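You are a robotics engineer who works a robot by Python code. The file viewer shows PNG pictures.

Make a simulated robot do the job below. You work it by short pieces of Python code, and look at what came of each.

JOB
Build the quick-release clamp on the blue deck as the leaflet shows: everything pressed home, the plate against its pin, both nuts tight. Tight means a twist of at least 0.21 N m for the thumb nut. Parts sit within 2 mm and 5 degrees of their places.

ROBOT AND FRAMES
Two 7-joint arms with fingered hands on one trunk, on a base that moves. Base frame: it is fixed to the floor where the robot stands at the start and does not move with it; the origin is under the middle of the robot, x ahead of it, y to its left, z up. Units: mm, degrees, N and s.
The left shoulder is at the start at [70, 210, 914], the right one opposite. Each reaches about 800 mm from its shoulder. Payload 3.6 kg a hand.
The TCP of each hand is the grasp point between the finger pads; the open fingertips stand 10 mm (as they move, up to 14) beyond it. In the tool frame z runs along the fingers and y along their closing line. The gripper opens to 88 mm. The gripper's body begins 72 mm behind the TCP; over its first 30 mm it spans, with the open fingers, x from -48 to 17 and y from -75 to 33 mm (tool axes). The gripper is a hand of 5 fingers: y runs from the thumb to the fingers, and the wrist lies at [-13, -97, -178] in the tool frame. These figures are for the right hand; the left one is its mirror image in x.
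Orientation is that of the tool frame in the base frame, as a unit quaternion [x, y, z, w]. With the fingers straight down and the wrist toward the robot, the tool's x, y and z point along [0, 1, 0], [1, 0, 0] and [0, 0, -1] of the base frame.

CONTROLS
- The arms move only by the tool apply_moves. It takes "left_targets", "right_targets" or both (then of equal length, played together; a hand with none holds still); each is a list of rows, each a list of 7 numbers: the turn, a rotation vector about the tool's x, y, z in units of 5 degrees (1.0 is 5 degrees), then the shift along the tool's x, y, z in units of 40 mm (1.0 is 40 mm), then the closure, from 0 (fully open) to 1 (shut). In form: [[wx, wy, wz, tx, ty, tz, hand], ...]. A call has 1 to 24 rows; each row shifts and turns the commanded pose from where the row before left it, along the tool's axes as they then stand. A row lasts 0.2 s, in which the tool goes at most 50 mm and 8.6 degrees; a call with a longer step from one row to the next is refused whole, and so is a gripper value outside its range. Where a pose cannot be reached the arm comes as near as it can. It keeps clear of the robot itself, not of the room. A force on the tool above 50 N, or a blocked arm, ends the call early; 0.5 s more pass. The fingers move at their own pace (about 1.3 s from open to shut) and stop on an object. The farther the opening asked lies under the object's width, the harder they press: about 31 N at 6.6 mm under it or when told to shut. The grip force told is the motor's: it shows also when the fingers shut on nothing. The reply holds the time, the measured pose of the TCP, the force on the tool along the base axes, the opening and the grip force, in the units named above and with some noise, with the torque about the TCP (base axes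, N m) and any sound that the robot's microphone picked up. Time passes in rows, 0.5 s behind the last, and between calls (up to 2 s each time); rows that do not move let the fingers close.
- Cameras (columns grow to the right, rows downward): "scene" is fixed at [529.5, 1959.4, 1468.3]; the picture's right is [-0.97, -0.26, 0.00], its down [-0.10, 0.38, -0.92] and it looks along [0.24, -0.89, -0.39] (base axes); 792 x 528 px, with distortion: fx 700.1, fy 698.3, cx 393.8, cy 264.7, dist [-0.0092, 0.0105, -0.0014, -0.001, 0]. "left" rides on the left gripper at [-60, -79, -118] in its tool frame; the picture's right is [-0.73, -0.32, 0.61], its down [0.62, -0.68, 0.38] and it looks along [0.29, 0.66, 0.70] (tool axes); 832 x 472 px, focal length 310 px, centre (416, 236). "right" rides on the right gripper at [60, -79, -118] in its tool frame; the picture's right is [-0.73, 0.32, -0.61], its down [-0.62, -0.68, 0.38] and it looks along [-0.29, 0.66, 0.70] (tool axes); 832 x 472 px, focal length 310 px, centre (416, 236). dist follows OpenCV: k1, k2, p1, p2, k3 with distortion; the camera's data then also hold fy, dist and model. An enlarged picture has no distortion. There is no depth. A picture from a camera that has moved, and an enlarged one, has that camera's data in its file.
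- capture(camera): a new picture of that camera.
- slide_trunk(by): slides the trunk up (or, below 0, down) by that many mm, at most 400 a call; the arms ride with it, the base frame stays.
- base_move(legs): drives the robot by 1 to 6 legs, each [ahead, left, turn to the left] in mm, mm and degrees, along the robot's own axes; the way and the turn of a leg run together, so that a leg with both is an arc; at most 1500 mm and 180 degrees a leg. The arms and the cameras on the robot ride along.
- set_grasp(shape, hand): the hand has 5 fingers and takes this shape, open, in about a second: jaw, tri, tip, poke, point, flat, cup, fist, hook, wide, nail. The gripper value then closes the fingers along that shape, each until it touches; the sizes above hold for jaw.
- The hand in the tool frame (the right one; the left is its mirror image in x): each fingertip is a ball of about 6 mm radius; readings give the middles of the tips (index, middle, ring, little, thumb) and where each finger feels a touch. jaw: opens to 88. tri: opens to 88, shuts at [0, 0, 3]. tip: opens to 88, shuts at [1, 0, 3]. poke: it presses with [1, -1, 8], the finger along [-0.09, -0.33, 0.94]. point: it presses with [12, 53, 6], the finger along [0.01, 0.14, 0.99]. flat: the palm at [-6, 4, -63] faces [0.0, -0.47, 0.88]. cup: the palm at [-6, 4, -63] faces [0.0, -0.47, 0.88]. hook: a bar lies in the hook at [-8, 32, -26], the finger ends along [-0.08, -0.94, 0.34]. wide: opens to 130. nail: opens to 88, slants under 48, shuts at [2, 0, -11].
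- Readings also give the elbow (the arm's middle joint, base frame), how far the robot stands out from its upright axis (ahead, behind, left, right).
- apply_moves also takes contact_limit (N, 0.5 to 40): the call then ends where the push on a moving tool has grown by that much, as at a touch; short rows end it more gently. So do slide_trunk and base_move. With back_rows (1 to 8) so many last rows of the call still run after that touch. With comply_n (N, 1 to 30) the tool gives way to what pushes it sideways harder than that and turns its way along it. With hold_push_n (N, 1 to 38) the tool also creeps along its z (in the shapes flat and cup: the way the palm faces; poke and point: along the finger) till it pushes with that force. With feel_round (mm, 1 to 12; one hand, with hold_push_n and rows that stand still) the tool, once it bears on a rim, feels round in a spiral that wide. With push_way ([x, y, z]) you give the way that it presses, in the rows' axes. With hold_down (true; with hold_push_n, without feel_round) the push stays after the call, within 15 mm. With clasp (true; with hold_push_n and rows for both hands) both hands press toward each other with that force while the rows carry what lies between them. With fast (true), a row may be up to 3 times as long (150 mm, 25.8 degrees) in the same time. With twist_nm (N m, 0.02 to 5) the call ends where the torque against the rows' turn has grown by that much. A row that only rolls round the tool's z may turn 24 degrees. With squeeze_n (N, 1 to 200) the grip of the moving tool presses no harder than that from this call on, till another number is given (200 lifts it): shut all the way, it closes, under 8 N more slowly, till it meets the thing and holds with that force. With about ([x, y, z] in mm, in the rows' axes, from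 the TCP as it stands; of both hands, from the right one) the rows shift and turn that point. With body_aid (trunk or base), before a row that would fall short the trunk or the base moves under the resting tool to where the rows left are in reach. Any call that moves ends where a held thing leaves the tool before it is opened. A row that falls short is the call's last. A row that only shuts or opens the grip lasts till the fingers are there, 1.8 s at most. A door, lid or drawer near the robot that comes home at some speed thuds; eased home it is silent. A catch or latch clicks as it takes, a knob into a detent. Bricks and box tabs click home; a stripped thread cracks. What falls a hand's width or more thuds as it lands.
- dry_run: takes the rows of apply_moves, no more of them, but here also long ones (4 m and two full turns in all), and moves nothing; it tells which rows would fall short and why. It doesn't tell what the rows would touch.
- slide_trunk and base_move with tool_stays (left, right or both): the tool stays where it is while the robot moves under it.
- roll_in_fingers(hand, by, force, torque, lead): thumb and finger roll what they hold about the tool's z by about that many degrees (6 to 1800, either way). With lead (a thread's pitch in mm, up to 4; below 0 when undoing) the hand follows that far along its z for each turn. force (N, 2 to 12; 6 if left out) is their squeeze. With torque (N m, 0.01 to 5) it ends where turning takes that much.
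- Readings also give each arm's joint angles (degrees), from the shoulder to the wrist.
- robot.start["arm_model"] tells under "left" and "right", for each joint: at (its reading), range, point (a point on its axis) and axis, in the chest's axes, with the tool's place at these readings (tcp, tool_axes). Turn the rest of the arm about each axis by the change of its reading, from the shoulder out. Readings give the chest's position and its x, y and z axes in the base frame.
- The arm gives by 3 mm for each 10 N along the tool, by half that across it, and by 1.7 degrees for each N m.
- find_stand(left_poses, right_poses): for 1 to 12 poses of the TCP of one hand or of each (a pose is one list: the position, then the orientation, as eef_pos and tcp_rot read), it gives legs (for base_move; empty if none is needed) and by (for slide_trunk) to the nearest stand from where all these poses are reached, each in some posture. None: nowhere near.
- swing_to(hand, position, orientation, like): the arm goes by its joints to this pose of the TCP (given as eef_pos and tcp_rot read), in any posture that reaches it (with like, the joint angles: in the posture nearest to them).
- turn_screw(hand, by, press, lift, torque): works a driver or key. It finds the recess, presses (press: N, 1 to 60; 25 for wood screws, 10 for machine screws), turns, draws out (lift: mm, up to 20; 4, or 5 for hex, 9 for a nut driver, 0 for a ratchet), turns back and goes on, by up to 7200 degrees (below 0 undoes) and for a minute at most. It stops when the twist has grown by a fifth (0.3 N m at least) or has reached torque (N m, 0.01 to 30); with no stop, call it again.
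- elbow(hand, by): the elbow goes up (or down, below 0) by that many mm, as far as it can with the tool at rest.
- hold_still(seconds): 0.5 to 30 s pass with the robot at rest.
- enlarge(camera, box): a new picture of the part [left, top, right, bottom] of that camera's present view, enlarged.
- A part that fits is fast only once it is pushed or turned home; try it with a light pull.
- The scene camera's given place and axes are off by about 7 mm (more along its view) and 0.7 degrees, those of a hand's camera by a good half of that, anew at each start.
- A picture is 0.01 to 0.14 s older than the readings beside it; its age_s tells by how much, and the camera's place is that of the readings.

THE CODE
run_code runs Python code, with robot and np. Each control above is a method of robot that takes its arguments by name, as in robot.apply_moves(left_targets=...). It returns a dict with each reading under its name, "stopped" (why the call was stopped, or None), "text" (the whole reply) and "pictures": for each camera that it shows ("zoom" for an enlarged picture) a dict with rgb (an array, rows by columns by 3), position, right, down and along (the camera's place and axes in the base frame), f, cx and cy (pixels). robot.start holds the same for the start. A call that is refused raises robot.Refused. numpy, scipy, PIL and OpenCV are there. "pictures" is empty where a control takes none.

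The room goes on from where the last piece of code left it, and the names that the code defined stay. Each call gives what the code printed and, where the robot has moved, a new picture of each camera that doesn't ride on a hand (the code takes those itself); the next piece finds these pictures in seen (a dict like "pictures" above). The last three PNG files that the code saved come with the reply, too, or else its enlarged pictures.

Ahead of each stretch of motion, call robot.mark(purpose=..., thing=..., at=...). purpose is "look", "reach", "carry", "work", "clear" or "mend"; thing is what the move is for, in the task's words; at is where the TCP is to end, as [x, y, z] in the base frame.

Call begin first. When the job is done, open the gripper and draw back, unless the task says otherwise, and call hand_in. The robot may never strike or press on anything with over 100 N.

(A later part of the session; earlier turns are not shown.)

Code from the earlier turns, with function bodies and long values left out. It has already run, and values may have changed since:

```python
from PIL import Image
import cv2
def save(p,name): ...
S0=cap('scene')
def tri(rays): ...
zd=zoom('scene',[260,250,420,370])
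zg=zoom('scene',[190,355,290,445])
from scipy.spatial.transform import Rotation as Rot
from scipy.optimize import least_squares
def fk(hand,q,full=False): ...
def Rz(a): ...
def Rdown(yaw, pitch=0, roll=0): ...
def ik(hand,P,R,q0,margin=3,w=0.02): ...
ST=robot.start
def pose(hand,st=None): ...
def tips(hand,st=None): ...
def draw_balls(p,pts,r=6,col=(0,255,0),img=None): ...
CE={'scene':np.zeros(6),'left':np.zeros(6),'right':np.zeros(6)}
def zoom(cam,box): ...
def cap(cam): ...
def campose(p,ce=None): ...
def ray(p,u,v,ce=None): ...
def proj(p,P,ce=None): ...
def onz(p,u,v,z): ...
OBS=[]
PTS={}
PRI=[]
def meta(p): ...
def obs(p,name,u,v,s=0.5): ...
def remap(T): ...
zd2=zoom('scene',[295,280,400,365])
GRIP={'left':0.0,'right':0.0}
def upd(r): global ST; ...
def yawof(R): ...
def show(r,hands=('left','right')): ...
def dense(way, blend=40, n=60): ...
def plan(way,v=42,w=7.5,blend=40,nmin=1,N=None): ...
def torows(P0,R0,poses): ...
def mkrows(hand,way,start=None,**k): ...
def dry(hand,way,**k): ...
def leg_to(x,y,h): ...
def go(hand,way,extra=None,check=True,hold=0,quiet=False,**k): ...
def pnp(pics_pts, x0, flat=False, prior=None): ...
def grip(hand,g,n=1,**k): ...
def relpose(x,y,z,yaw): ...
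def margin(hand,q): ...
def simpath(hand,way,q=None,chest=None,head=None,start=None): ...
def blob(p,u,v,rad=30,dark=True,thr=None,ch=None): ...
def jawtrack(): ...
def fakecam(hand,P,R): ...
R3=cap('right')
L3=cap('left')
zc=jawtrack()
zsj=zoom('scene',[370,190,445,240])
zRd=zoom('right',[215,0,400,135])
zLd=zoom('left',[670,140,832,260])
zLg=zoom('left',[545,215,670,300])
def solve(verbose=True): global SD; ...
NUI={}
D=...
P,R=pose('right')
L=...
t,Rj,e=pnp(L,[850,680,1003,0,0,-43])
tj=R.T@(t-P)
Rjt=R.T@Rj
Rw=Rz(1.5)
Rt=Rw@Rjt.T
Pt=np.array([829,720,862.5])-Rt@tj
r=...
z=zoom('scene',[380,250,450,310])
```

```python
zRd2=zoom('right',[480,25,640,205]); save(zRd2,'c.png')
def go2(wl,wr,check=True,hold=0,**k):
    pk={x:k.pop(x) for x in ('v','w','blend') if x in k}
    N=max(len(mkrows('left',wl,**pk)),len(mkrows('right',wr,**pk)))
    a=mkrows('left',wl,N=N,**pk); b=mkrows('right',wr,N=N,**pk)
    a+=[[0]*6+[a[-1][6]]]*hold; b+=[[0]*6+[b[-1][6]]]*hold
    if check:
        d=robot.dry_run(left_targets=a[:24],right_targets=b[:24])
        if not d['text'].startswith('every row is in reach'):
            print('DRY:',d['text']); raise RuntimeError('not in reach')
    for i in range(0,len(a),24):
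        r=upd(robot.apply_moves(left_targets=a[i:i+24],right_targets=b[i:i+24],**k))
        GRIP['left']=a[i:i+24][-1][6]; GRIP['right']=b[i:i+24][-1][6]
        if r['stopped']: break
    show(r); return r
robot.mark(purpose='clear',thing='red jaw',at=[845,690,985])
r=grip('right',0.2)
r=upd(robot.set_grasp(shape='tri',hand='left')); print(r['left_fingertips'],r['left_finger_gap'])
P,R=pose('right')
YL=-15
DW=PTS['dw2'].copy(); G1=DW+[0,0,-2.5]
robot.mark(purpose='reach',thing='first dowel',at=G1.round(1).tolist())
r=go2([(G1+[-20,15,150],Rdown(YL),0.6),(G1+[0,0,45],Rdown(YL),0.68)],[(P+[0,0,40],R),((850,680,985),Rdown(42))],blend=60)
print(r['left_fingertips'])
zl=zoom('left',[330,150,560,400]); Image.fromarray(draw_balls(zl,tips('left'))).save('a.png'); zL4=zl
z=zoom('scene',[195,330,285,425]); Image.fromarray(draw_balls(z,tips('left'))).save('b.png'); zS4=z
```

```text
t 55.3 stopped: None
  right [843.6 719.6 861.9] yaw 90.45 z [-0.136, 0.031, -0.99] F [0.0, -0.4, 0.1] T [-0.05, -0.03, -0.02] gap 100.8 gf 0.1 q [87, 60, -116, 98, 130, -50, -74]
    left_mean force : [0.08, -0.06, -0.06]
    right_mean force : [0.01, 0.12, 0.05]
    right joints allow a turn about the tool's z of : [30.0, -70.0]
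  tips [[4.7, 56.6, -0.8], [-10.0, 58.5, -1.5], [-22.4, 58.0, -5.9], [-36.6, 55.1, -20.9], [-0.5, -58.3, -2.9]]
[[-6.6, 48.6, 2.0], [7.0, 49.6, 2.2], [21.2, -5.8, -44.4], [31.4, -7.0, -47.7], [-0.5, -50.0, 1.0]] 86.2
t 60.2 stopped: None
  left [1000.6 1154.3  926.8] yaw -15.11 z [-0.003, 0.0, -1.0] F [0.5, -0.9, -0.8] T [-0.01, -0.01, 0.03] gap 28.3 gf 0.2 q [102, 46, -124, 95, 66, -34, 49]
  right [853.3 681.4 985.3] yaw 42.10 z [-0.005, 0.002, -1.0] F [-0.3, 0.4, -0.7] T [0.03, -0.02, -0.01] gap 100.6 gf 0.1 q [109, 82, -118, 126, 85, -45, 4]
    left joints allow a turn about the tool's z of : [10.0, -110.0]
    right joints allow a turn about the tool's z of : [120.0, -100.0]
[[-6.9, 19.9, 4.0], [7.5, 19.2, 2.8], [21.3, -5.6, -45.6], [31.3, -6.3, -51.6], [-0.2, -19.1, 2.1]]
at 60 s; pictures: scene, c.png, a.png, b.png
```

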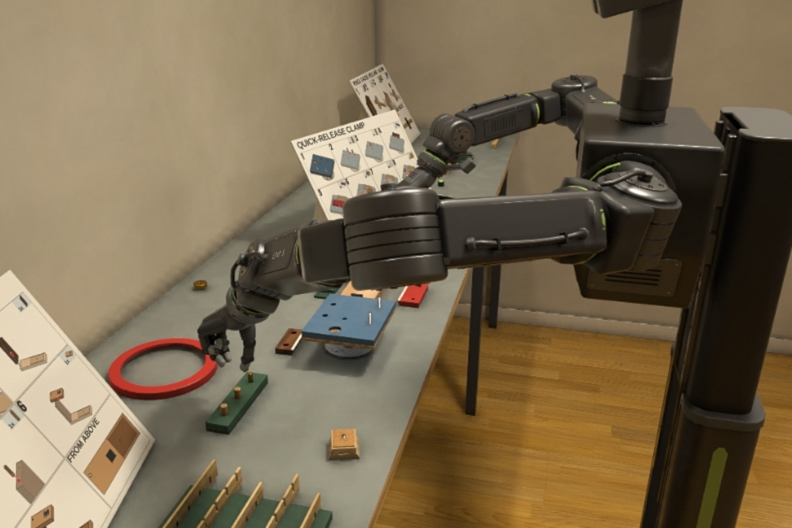

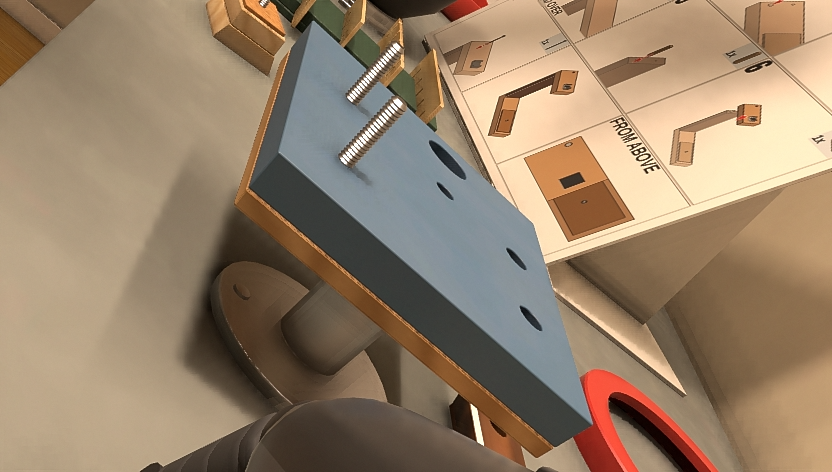

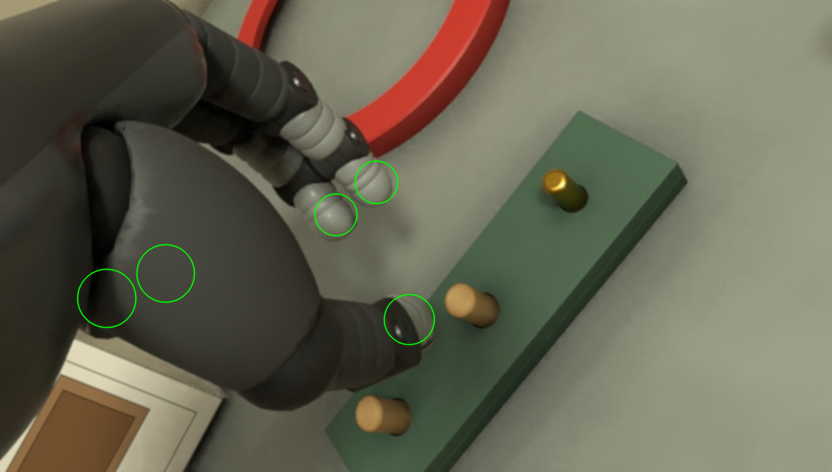

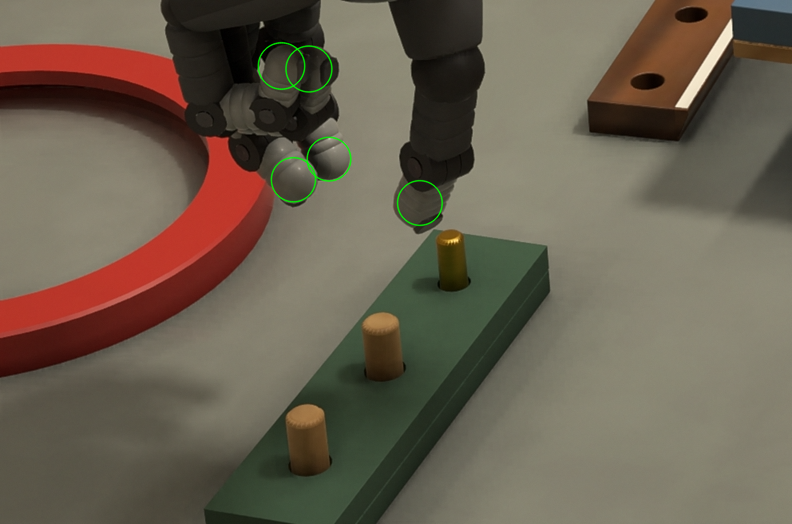

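```python
for n,u,v in [('dh1',516.5,259),('dh2',531.5,318.5),('ph',445.5,191),('bh',448.5,159.5),('dFR',276.5,150.5),('dFL',592,424)]: obs(zRd2,n,u,v,.4)
for n,u,v in [('dw1',368.5,413.5),('dw2',458,299),('pin',553.5,180.5),('hFL',579.5,111),('hFR',678,164),('hNL',326,431)]: obs(zL4,n,u,v,.35)
tl=tips('left')
obs(zS4,tl[1],294,181,1.3);obs(zS4,tl[0],327,158,1.3)
solve(['dw1','dw2','pin','dh1','dh2','ph','bh'])
def truepose(hand,p):
    P,R=pose(hand); n=NUI[(p['cam'],)+tuple(np.round(p['position'],1))]
    dR=Rot.from_rotvec(np.radians(n[:3])).as_matrix(); o=np.array(p['position'])
    return o+n[3:]+dR@(P-o),dR@R
print(truepose('left',zL4)[0],pose('left')[0])
```

```text
scene [-0.44, -0.61, -0.47, -3.06, -7.89, 6.51] sd [0.06, 0.06, 0.08, 1.68, 1.51, 1.9]
left [-0.37, 0.49, 0.18, -1.32, 2.91, 8.14] sd [0.13, 0.12, 0.09, 0.56, 0.59, 1.03]
right [-0.18, 0.07, 0.11, 1.49, -4.85, 2.36] sd [0.13, 0.11, 0.11, 0.52, 0.62, 0.87]
bh [ 897.4 1003.2  918.6] sd [0.6 0.8 0.7] res [0.1, 0.1, 0.2, 0.3]
dh1 [930.6 962.  918.4] sd [0.6 0.8 0.7] res [0.1, 0.0, 0.0, 0.1]
dh2 [931.7 918.  918.5] sd [0.6 0.8 0.7] res [0.0, 0.0, 0.0]
dw1 [ 997.9 1201.   882.8] sd [0.8 0.8 0.9] res [0.1, 0.3, 0.3]
dw2 [ 999.1 1156.2  883.2] sd [0.8 0.8 0.9] res [0.1, 0.1, 0.1]
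ph [894.6 964.5 918.4] sd [0.6 0.8 0.7] res [0.1, 0.0, 0.1, 0.1]
pin [1000.1 1111.6  883. ] sd [0.8 0.8 0.9] res [0.0, 0.2, 0.4, 0.2]
fixed res [0.3, 0.3, 0.4, 0.4, 0.5, 0.2, 0.6, 1.1, 0.3, 0.2, 0.7, 1.0, 0.3, 0.5, 0.4]
nuis [('l', [-0.4, 0.1, -0.3]), ('l', [0.2, 0.0, 0.1]), ('l', [-0.4, -0.3, 0.2]), ('l', [-0.0, -0.2, -0.0]), ('r', [-0.2, 0.1, -0.1]), ('r', [-0.1, 0.3, -0.4]), ('r', [0.1, 0.0, -0.2]), ('r', [0.0, -0.2, 0.2]), ('r', [1.0, 0.2, 0.4])]
[1000.6 1154.1  926.8] [1000.6 1154.3  926.8]
at 60 s; pictures: none, as the robot has not moved
```

```python
RL=Rdown(YL)
G1=PTS['dw2']+[0,0,-2.7]-1.0*RL[:,1]
robot.mark(purpose='reach',thing='first dowel',at=G1.round(1).tolist())
r=go('left',[(G1+[0,0,18],RL,0.72),(G1,RL,0.72)],v=14,blend=10,start=truepose('left',zL4))
r=grip('left',1.0,squeeze_n=14)
zl=zoom('left',[380,210,500,330]); Image.fromarray(draw_balls(zl,tips('left'))).save('a.png')
z=zoom('scene',[205,360,270,415]); Image.fromarray(draw_balls(z,tips('left'))).save('b.png')
```

```text
t 61.8 stopped: None
  left [ 996.7 1159.2  880.2] yaw -15.11 z [-0.003, 0.0, -1.0] F [0.5, 0.6, 0.3] T [-0.04, 0.01, 0.0] gap 23.7 gf 0.0 q [95, 45, -123, 92, 59, -31, 53]
    left joints allow a turn about the tool's z of : [10.0, -110.0]
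t 63.5 stopped: None
  left [ 997.3 1159.5  880.3] yaw -15.11 z [-0.003, 0.0, -1.0] F [1.6, -0.4, 0.8] T [-0.04, -0.04, 0.04] gap 2.9 gf 9.6 q [95, 45, -123, 92, 59, -31, 54]
    left_mean force : [0.5, 0.1, 0.07]
    left_touch : [[-5.2, 3.4, 2.8], [3.7, 4.4, 4.9], None, None, [-1.3, -2.3, 0.8]]
    right_mean force : [0.18, -0.23, 0.1]
    left joints allow a turn about the tool's z of : [10.0, -110.0]
  tips [[-7.2, 3.9, 2.5], [5.9, 6.5, 3.4], [21.2, -6.1, -51.6], [29.1, -6.8, -55.3], [-2.1, -6.6, 1.5]]
at 63 s; pictures: scene, a.png, b.png
```

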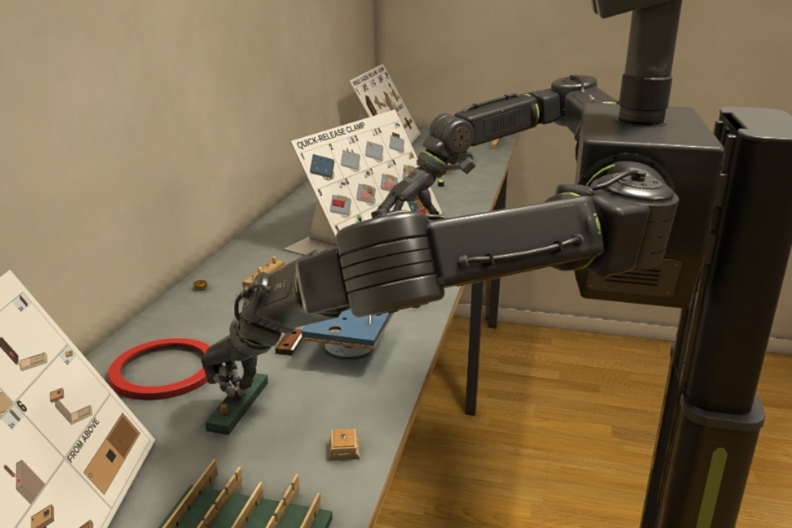

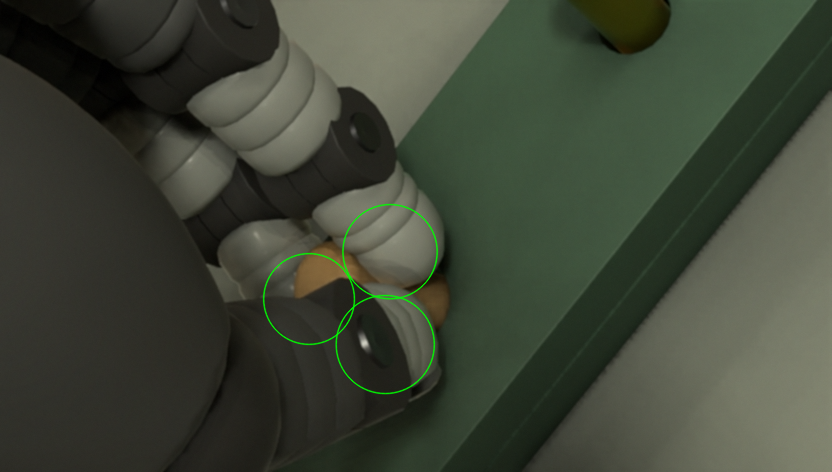

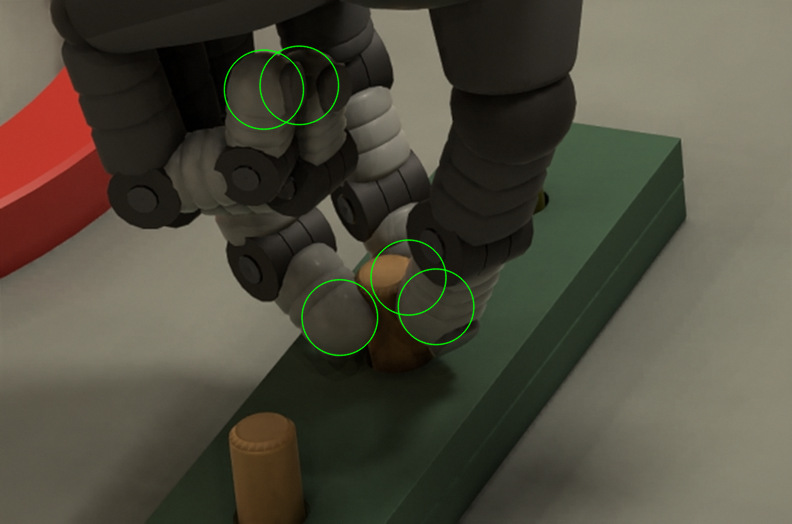

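```python
H2=PTS['dh2'].copy()
robot.mark(purpose='carry',thing='first dowel',at=[931.7,918,936])
P,R=pose('left')
r=go('left',[(P+[0,0,20],R)],v=8); print(r['left_fingertips'])
z=zoom('scene',[205,345,270,400]); Image.fromarray(draw_balls(z,tips('left'))).save('b.png'); zS5=z
zl=zoom('left',[380,210,500,330]); Image.fromarray(draw_balls(zl,tips('left'))).save('a.png')
```

```text
t 64.7 stopped: None
  left [ 996.6 1158.9  900. ] yaw -15.11 z [-0.003, 0.0, -1.0] F [0.4, -0.1, -0.2] T [-0.02, 0.01, 0.03] gap 2.6 gf 10.0 q [99, 45, -125, 94, 61, -32, 53]
    left_touch : [[-4.2, 3.1, 4.5], [5.1, 3.7, 3.7], None, None, [-1.7, -2.9, 1.9]]
    left joints allow a turn about the tool's z of : [10.0, -110.0]
[[-7.2, 3.9, 2.5], [7.7, 6.2, 3.2], [20.5, -4.4, -55.1], [31.1, -5.3, -58.6], [-1.5, -7.0, 1.3]]
at 65 s; pictures: scene, b.png, a.png
```

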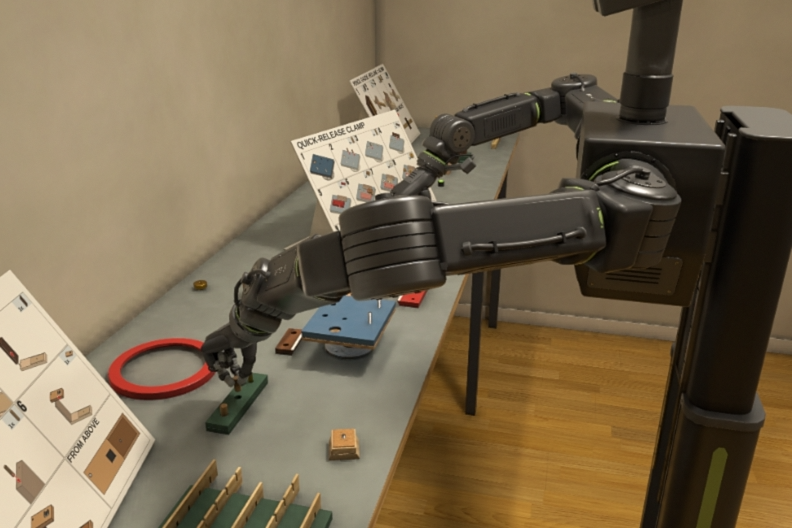

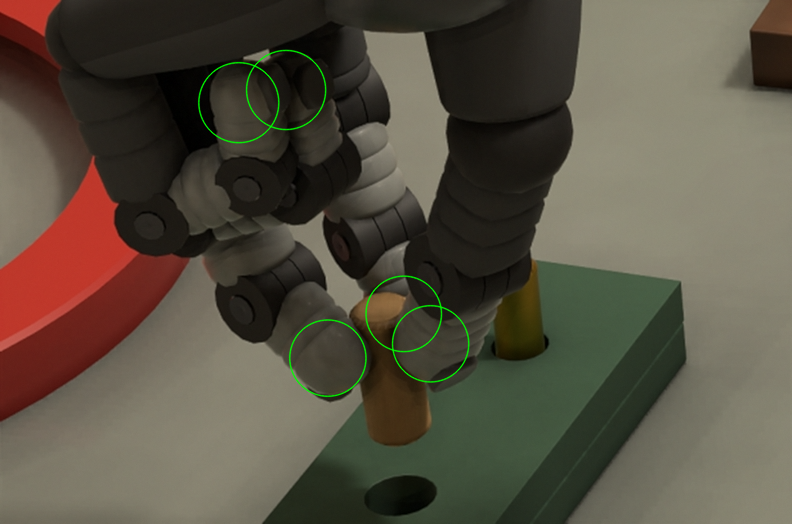

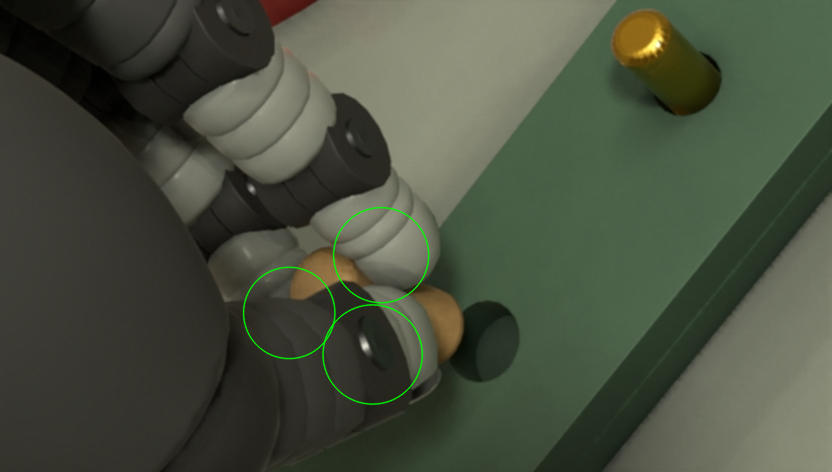

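```python
zL5=zl
obs(zL5,'pin',640,31,.3)
top=tri([ray(zS5,381,308),ray(zL5,328,283)]); bot=tri([ray(zS5,399,428),ray(zL5,428,322)]); print(top,bot,np.linalg.norm(top[0]-bot[0]))
P,R=pose('left'); a=R.T@(bot[0]-top[0]); a/=np.linalg.norm(a); bt=R.T@(bot[0]-P); print('axis',a.round(3),'bottom',bt,'top',R.T@(top[0]-P))
print('pin ray',onz(zL5,640,31,883),PTS['pin'],'hole',onz(zL5,484,341,866.3),onz(zS5,400.5,495,866.3))
def align(R,a,target=np.array([0,0,-1.])):
    w=R@a; v=np.cross(w,target); s=np.linalg.norm(v)
    return Rot.from_rotvec(v/max(s,1e-9)*np.arcsin(s)).as_matrix()@R
RI=align(RL,a); PI=H2+[0,0,6]-RI@bt; print(PI,RI[:,2].round(3))
simpath('left',[(PI,RI)]);
```

```text
(array([ 998.7, 1156.9,  902. ]), [0.2147414587009289, 0.2147414587007202]) (array([ 998.6, 1156.3,  879.8]), [0.5671339152966627, 0.5671339152966622]) 22.15244458424067
axis [-0.  0.  1.] bottom [-2.   2.7 20.2] top [-1.4  2.5 -2. ]
pin ray [1000.2 1110.3  883. ] [1000.1 1111.6  883. ] hole [ 999.5 1155.6  866.3] [ 999.4 1155.8  866.3]
[929.6 920.  944.7] [-0.  0. -1.]
[929.6 920.  944.7] yaw -15 [100, 16, -115, 103, 54, -58, 86] err 0.0 0.0 min margin 23
at 65 s; pictures: none, as the robot has not moved
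```

```python
PI=H2+[0,0,5]-RL@np.array([-2,2.2,21.]); 
r=go('left',[(P+[0,-20,75],RL),(PI+[0,10,30],RL),(PI,RL)],v=35,blend=[45,25]); print(r['left_fingertips'])
def around(cam,X,half,p=None):
    p=p or cap(cam); u=proj(p,X); W,Hh=(792,528) if cam=='scene' else (832,472); hw=half*W/Hh
    u=np.clip(u,[hw,half],[W-hw,Hh-half])
    return zoom(cam,[u[0]-hw,u[1]-half,u[0]+hw,u[1]+half])
def mark_pts(p,pts,col=(0,255,0),img=None):
    im=p['rgb'].copy() if img is None else img
    for X in pts:
        u=proj(p,X); cv2.drawMarker(im,(int(round(u[0])),int(round(u[1]))),col,cv2.MARKER_CROSS,9,1)
    return im
def trio(X,hs=24,hl=50,hr=30,pts=(),hand='left'):
    a=around('scene',X,hs); b=around('left',X,hl); c=around('right',X,hr)
    for p,n in ((a,'a.png'),(b,'b.png'),(c,'c.png')): Image.fromarray(mark_pts(p,pts)).save(n)
    return a,b,c
a,b,c=trio(H2+[0,0,10],pts=[PTS[n] for n in ('dh1','dh2','ph')])
```

```text
t 66.8 stopped: stopped in row 9 (left hand): the held thing left the tool; the commanded pose is now the measured one
  left [ 956.5 1011.4  974.2] yaw -14.54 z [0.006, 0.002, -1.0] F [0.0, -0.1, 0.4] T [-0.03, 0.01, -0.03] gap 0.5 gf 13.8 q [105, 32, -118, 107, 58, -51, 75]
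    left joints allow a turn about the tool's z of : [30.0, -100.0]
    stopped in row 9 (left hand) : the held thing left the tool; the commanded pose is now the measured one
[[-6.6, 0.2, 2.1], [8.8, -1.7, 0.1], [20.5, -4.4, -55.1], [31.1, -5.3, -58.6], [-0.5, 3.1, -0.6]]
at 67 s; pictures: scene, a.png, b.png, c.png
```

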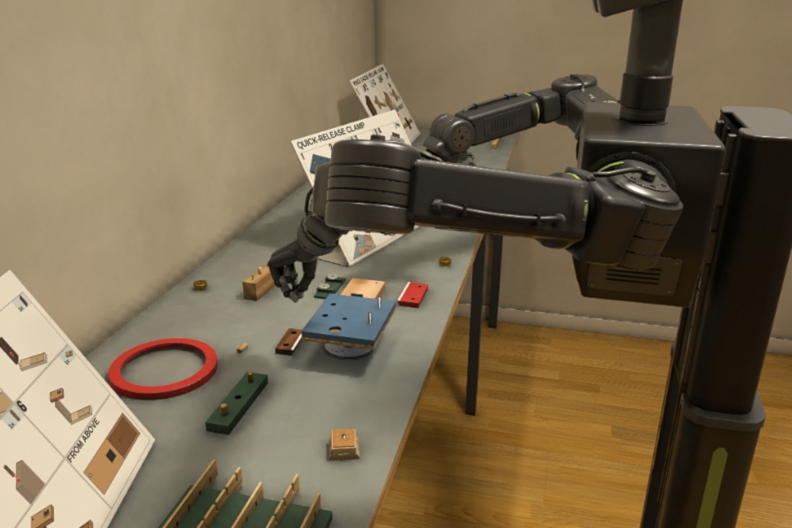

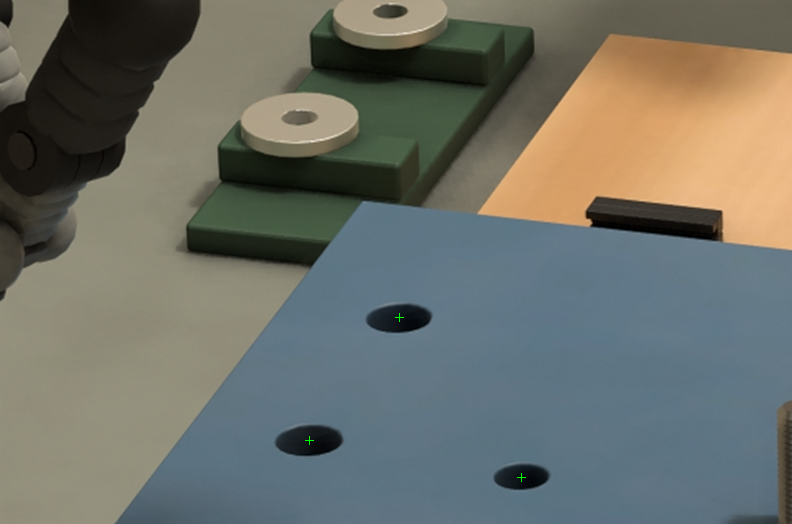

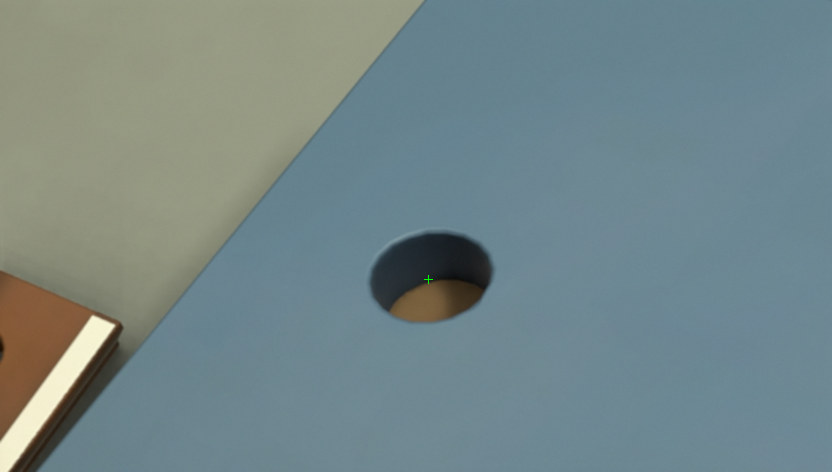

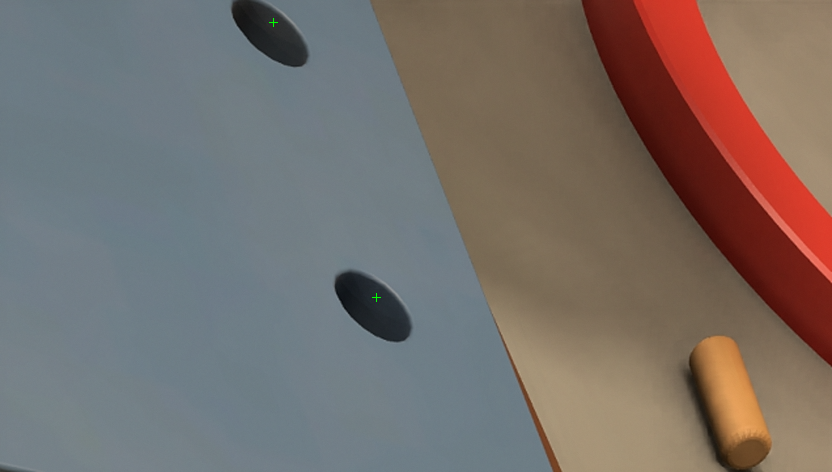

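```python
print(r['text'][-400:])
Xd=onz(S0,242,347,856); print(Xd)
a,b,c=trio(Xd,hs=14,hl=35,hr=25)
L4=cap('left'); Image.fromarray(np.vstack([b['rgb'],L4['rgb']])).save('b.png')
```

```text
n about the tool's z of: [30.0, -100.0]
trunk travel left (down, up): [-733.0, 207.0]
robot x, y, heading: [408.7, 929.7, 1.8]
stands out: [588.0, 267.0, 420.0, 579.0]
chest position: [412.1, 930.3, 1199.7]
chest axes: [[0.9995, 0.0301, -0.0025], [-0.0301, 0.9995, -0.0001], [0.0025, 0.0002, 1.0]]
stopped in row 9 (left hand): the held thing left the tool; the commanded pose is now the measured one
[1071.6 1001.6  856. ]
at 67 s; pictures: a.png, c.png, b.png
```

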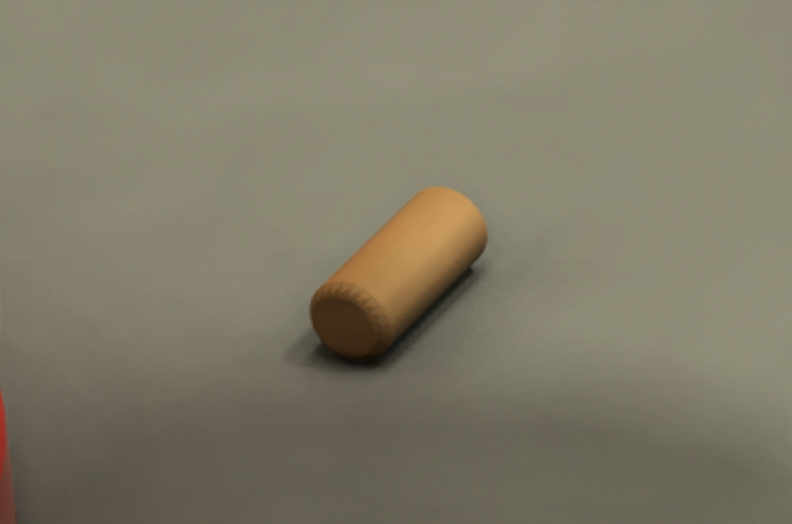

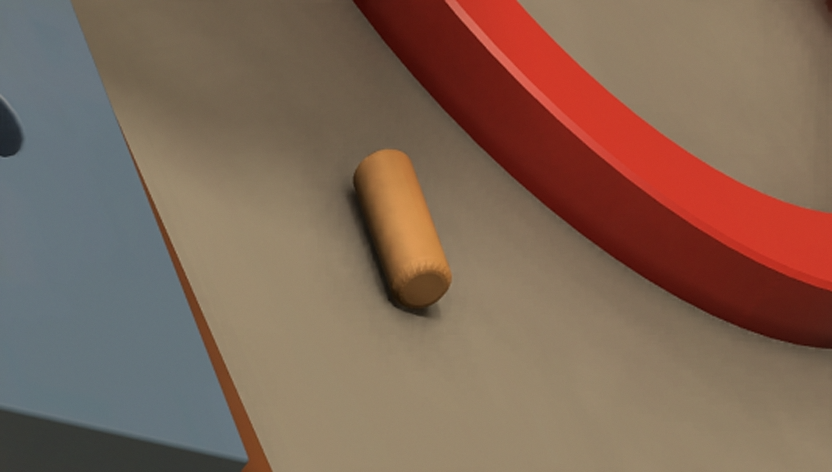

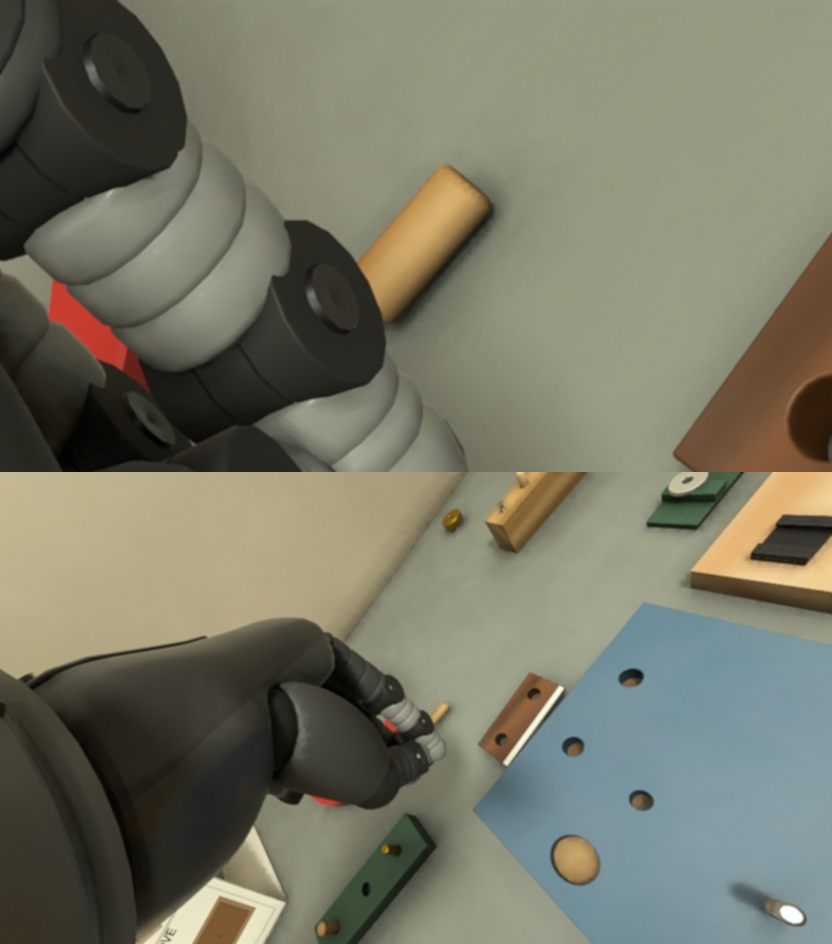

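```python
print(onz(a,343,322,856),onz(c,424,288,856),onz(b,470,186,856))
robot.mark(purpose='mend',thing='fallen dowel',at=[1071,1001,858])
r=upd(robot.set_grasp(shape='tip',hand='left')); GRIP['left']=0; show(r,('left',)); print(r['left_fingertips'])
a2,b2,c2=trio(Xd,hs=14,hl=35,hr=25)
z=zoom('scene',[250,215,345,320]); Image.fromarray(draw_balls(z,tips('left'))).save('c.png')
```

```text
[1071.1 1015.3  856. ] [1068.4  989.7  856. ] [1069.2  991.1  856. ]
t 68.0 stopped: None
  left [ 956.9 1009.9  974. ] yaw -14.38 z [0.008, 0.003, -1.0] F [0.1, 0.0, -0.5] T [-0.01, -0.03, -0.01] gap 79.6 gf 0.1 q [105, 32, -118, 107, 58, -51, 75]
[[-1.1, 44.6, 2.6], [8.2, -5.0, -36.6], [20.5, -5.5, -50.9], [31.0, -6.7, -54.7], [-0.5, -47.6, 1.5]]
at 70 s; pictures: scene, a.png, b.png, c.png
```

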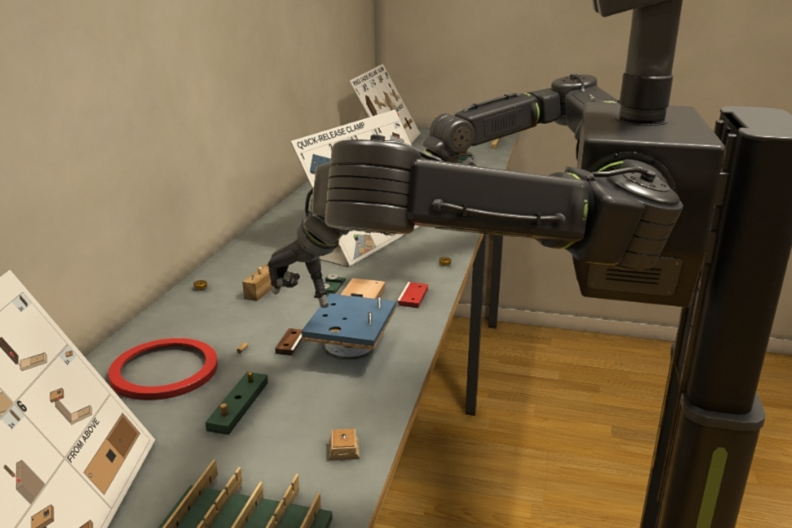

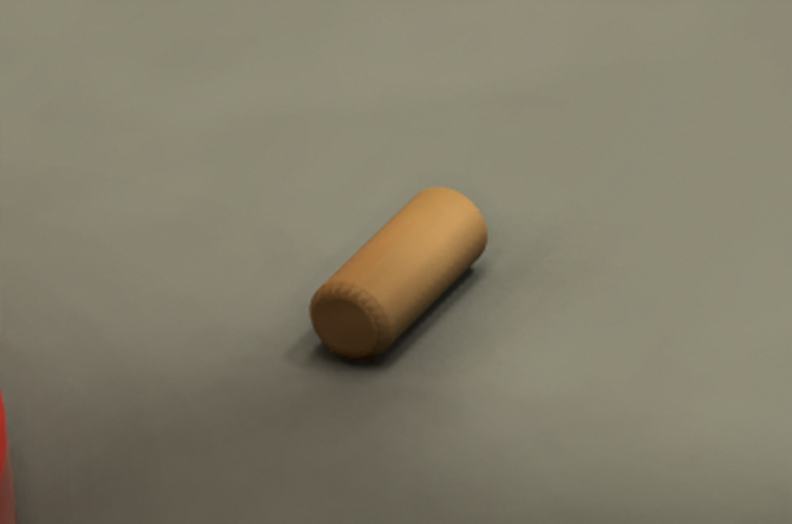

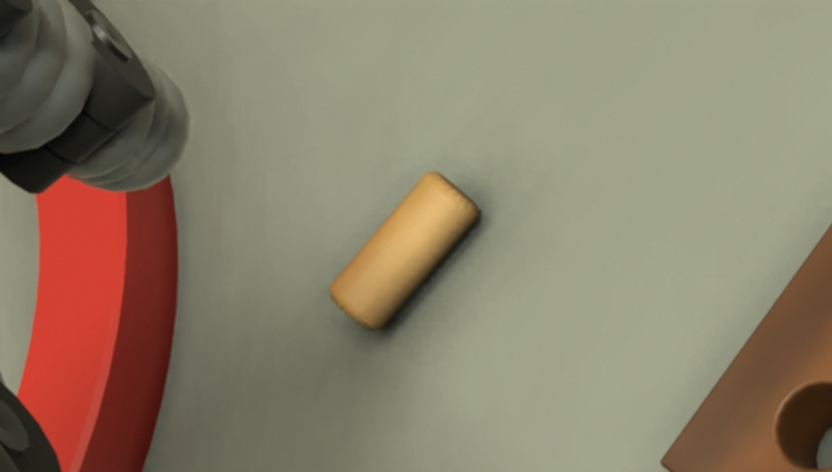

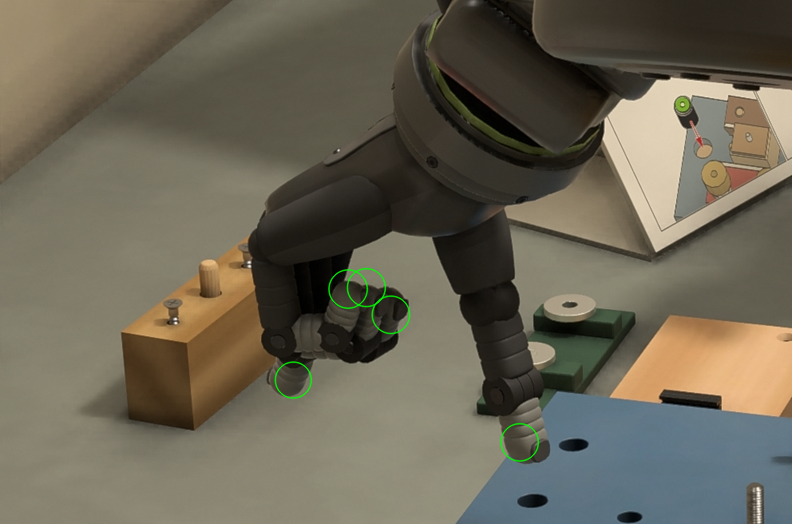

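```python
e1=onz(b2,352,309,856.3); e2=onz(b2,457,191,856.3); print(e1,e2,np.linalg.norm(e1-e2))
ax=(e1-e2)/np.linalg.norm(e1-e2); yawd=np.degrees(np.arctan2(ax[1],ax[0]))-90; print(yawd)
RP=Rdown(yawd,roll=-40)
gp=(e1+e2)/2+ax*5.5; gp[2]=857.2
PP=gp-RP@np.array([-0.8,0,2.5]); print(PP)
q=simpath('left',[(PP+[0,0,60],RP),(PP,RP)])
for yw in (-30,-60,-75,-90,-110):
    print(yw); simpath('left',[((1000,980,960),Rdown((yw+yawd)/2,roll=5)),((931,918,945),Rdown(yw,roll=50)),((931,918,930),Rdown(yw,roll=50))],q)
```

```text
[1071.6 1015.9  856.3] [1070.2  992.7  856.3] 23.196433167897546
-3.5799065323838875
[1071.4 1012.   858.6]
[1071.4 1012.   918.6] yaw -4 [73, 31, -89, 67, 95, -26, 35] err 0.0 0.0 min margin 54
[1071.4 1012.   858.6] yaw -4 [65, 26, -85, 58, 100, -24, 22] err 0.0 0.0 min margin 49
-30
[1000  980  960] yaw -17 [86, 25, -95, 92, 52, -64, 57] err 0.0 0.0 min margin 17
[931 918 945] yaw -30 [109, -13, -133, 97, 53, -78, 75] err 0.0 0.0 min margin 3
[931 918 930] yaw -30 [107, -14, -135, 95, 52, -78, 76] err 0.0 0.0 min margin 3
-60
[1000  980  960] yaw -32 [86, 28, -96, 91, 60, -54, 38] err 0.0 0.0 min margin 27
[931 918 945] yaw -60 [86, 17, -111, 112, 16, -73, 40] err 0.0 0.0 min margin 8
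[931 918 930] yaw -60 [85, 16, -112, 110, 13, -73, 40] err 0.0 0.0 min margin 8
-75
[1000  980  960] yaw -39 [87, 29, -97, 90, 66, -50, 28] err 0.0 0.0 min margin 31
[931 918 945] yaw -75 [81, 26, -105, 115, 12, -58, 24] err 0.0 0.0 min margin 23
[931 918 930] yaw -75 [79, 26, -106, 113, 10, -57, 25] err 0.0 0.0 min margin 24
-90
[1000  980  960] yaw -47 [87, 29, -97, 88, 74, -46, 15] err 0.0 0.0 min margin 35
[931 918 945] yaw -90 [75, 33, -98, 114, 19, -40, 3] err 0.0 0.0 min margin 30
[931 918 930] yaw -90 [73, 33, -98, 112, 17, -39, 3] err 0.0 0.0 min margin 32
-110
[1000  980  960] yaw -57 [86, 29, -95, 85, 84, -45, -3] err 0.0 0.0 min margin 36
[931 918 945] yaw -110 [82, 36, -105, 107, 55, -16, -37] err 0.0 0.0 min margin 37
[931 918 930] yaw -110 [80, 36, -105, 106, 53, -15, -37] err 0.0 0.0 min margin 38
at 70 s; pictures: none, as the robot has not moved
```

```python
robot.mark(purpose='mend',thing='fallen dowel',at=PP.round(1).tolist())
r=go('left',[(PP+[-10,0,85],RP,0.72),(PP+[0,0,25],RP,0.75)],v=30,w=6,blend=40); print(r['left_fingertips'])
a,b,c=trio((e1+e2)/2+[0,0,12],hs=24,hl=60,hr=35)
Image.fromarray(draw_balls(a,tips('left'))).save('a.png');Image.fromarray(draw_balls(b,tips('left'))).save('b.png');Image.fromarray(draw_balls(c,tips('left'))).save('c.png')
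```

```text
t 72.6 stopped: None
  left [1072.7 1013.8  883.9] yaw -3.72 z [-0.042, -0.642, -0.766] F [-0.8, 0.2, 0.9] T [0.02, -0.02, 0.0] gap 21.5 gf 0.1 q [72, 29, -95, 63, 104, -21, 27]
    left joints allow a turn about the tool's z of : [0.0, 0.0]
[[0.1, 17.3, 4.0], [7.5, -3.2, -38.8], [20.2, -6.4, -45.6], [29.6, -6.8, -52.0], [0.1, -18.9, 3.3]]
at 73 s; pictures: scene, a.png, b.png, c.png
```

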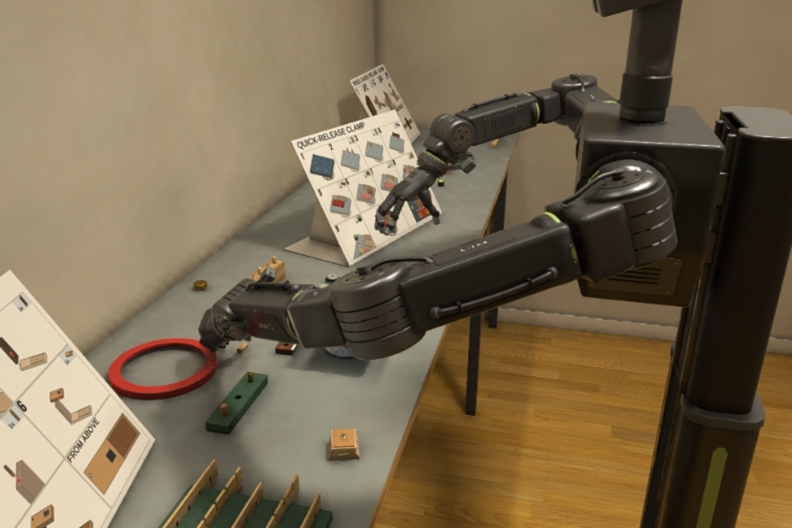

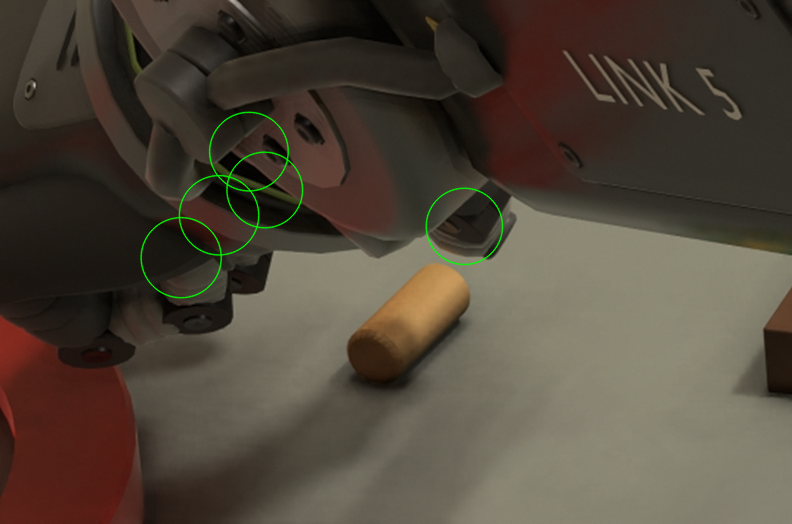

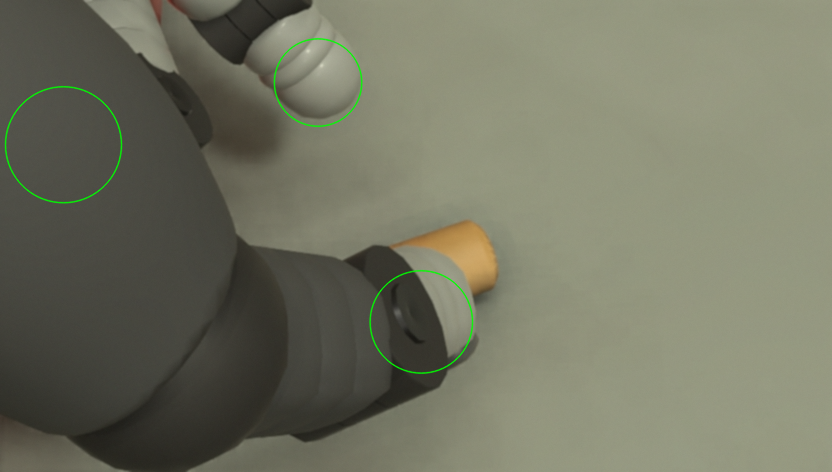

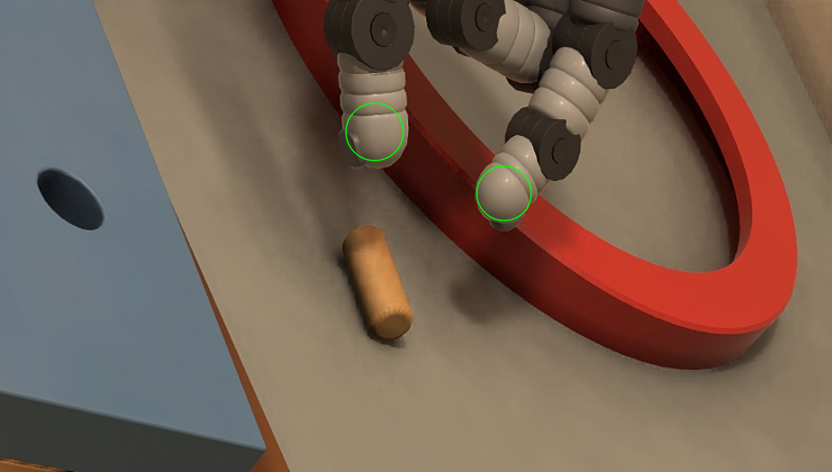

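```python
print(ST['left_elbow'])
zs_=zoom('scene',[95,290,275,410]); zr_=zoom('right',[330,0,480,110])
def circ(c,r,z,n=72): t=np.linspace(0,2*np.pi,n); return np.stack([c[0]+r*np.cos(t),c[1]+r*np.sin(t),np.full(n,z)],1)
def poly(im,p,X,col=(0,255,0)):
    u=(proj(p,X)*16).astype(np.int32); cv2.polylines(im,[u],False,col,1,cv2.LINE_AA,4); return im
pts=np.array([onz(L3,u,v,865) for u,v in [(527,185),(585,140),(627,168),(565,219),(545,155),(610,205)]]); print(pts)
s=least_squares(lambda x:np.linalg.norm(pts[:,:2]-x[:2],axis=1)-x[2],[1140,1080,65]); print(s.x); RING=s.x
im=poly(zs_['rgb'].copy(),zs_,circ(RING,RING[2],865)); Image.fromarray(im).save('a.png')
im=poly(zr_['rgb'].copy(),zr_,circ(RING,RING[2],865)); Image.fromarray(im).save('b.png')
save(zoom('scene',[190,305,250,360]),'c.png')
```

```text
[737.7, 1276.5, 1110.4]
[[1214.8 1167.4  865. ]
 [1215.1 1033.   865. ]
 [1111.6 1027.8  865. ]
 [1099.8 1158.   865. ]
 [1247.9 1101.7  865. ]
 [1072.4 1089.6  865. ]]
[1160.6 1099.    86.7]
at 73 s; pictures: a.png, b.png, c.png
```

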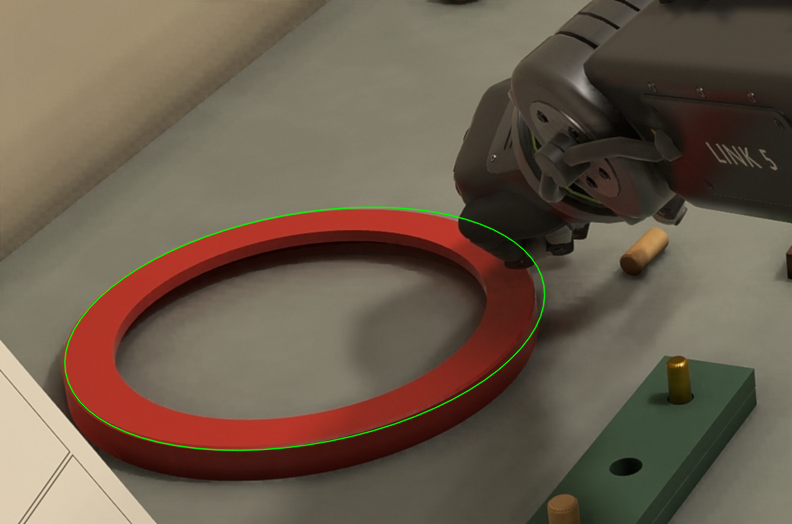

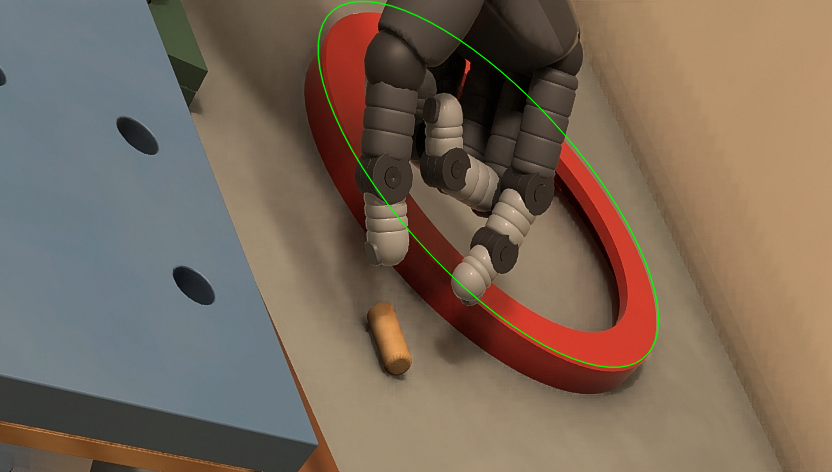

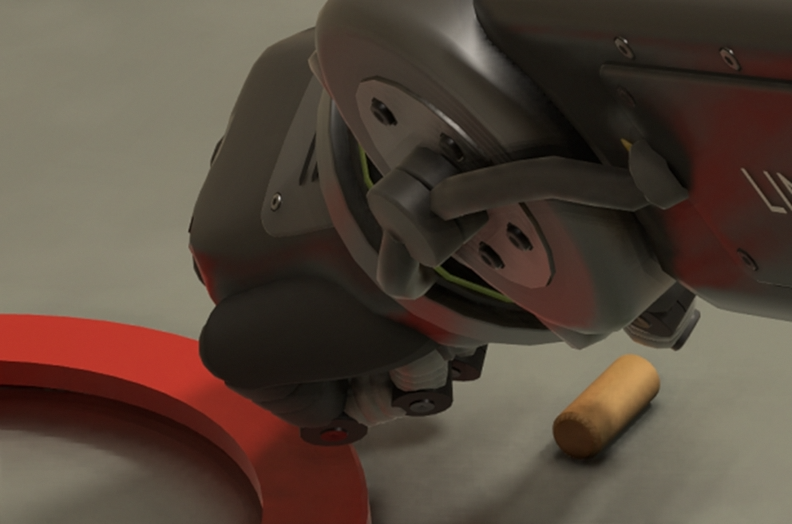

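```python
zk=zoom('scene',[190,305,250,360])
P70=np.array([956.9,1009.9,974.]);R70=align(Rdown(-14.38),np.array([0,0,1.]),np.array([0.008,0.003,-1])/np.linalg.norm([0.008,0.003,-1]))
P,R=pose('left')
def toolray(p,u,v,P,R):
    o,d=ray(p,u,v); return R.T@(o-P),R.T@d
KN={}
for n,a_,b_ in [('lPIP',(280,341),(337,433)),('lDIP',(336,338),(423,406)),('lMCP',(262,243),(228,345))]:
    X,e=tri([toolray(z,*a_,P70,R70),toolray(zk,*b_,P,R)]); KN[n]=X; print(n,X,e)
for roll in (-40,-35,-30,-25,-20):
    RP=Rdown(yawd,roll=roll); PP=gp-RP@np.array([0,0,3.]); 
    print(roll,[(n,(PP+RP@X).round(0).tolist(),round(float(np.linalg.norm((PP+RP@X)[:2]-[1162,1099])),0)) for n,X in KN.items()])
```

```text
lPIP [ 42.8  10.5 -36.8] [1.0974572443105408, 1.097457244310658]
lDIP [ 35.6  -5.4 -39. ] [0.5587025074488132, 0.5587025074488804]
lMCP [ 39.8  17.8 -67.4] [1.1123597577008408, 1.1123597577008366]
-40 [('lPIP', [1085.0, 1067.0, 860.0], 83.0), ('lDIP', [1069.0, 1064.0, 866.0], 99.0), ('lMCP', [1094.0, 1084.0, 886.0], 70.0)]
-35 [('lPIP', [1085.0, 1067.0, 865.0], 83.0), ('lDIP', [1069.0, 1063.0, 871.0], 99.0), ('lMCP', [1094.0, 1082.0, 892.0], 71.0)]
-30 [('lPIP', [1085.0, 1066.0, 870.0], 84.0), ('lDIP', [1069.0, 1062.0, 876.0], 100.0), ('lMCP', [1093.0, 1078.0, 898.0], 72.0)]
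-25 [('lPIP', [1085.0, 1065.0, 875.0], 84.0), ('lDIP', [1069.0, 1060.0, 880.0], 101.0), ('lMCP', [1093.0, 1074.0, 904.0], 73.0)]
-20 [('lPIP', [1085.0, 1063.0, 880.0], 85.0), ('lDIP', [1069.0, 1058.0, 885.0], 102.0), ('lMCP', [1093.0, 1070.0, 910.0], 75.0)]
at 73 s; pictures: 194_zoom.png
```

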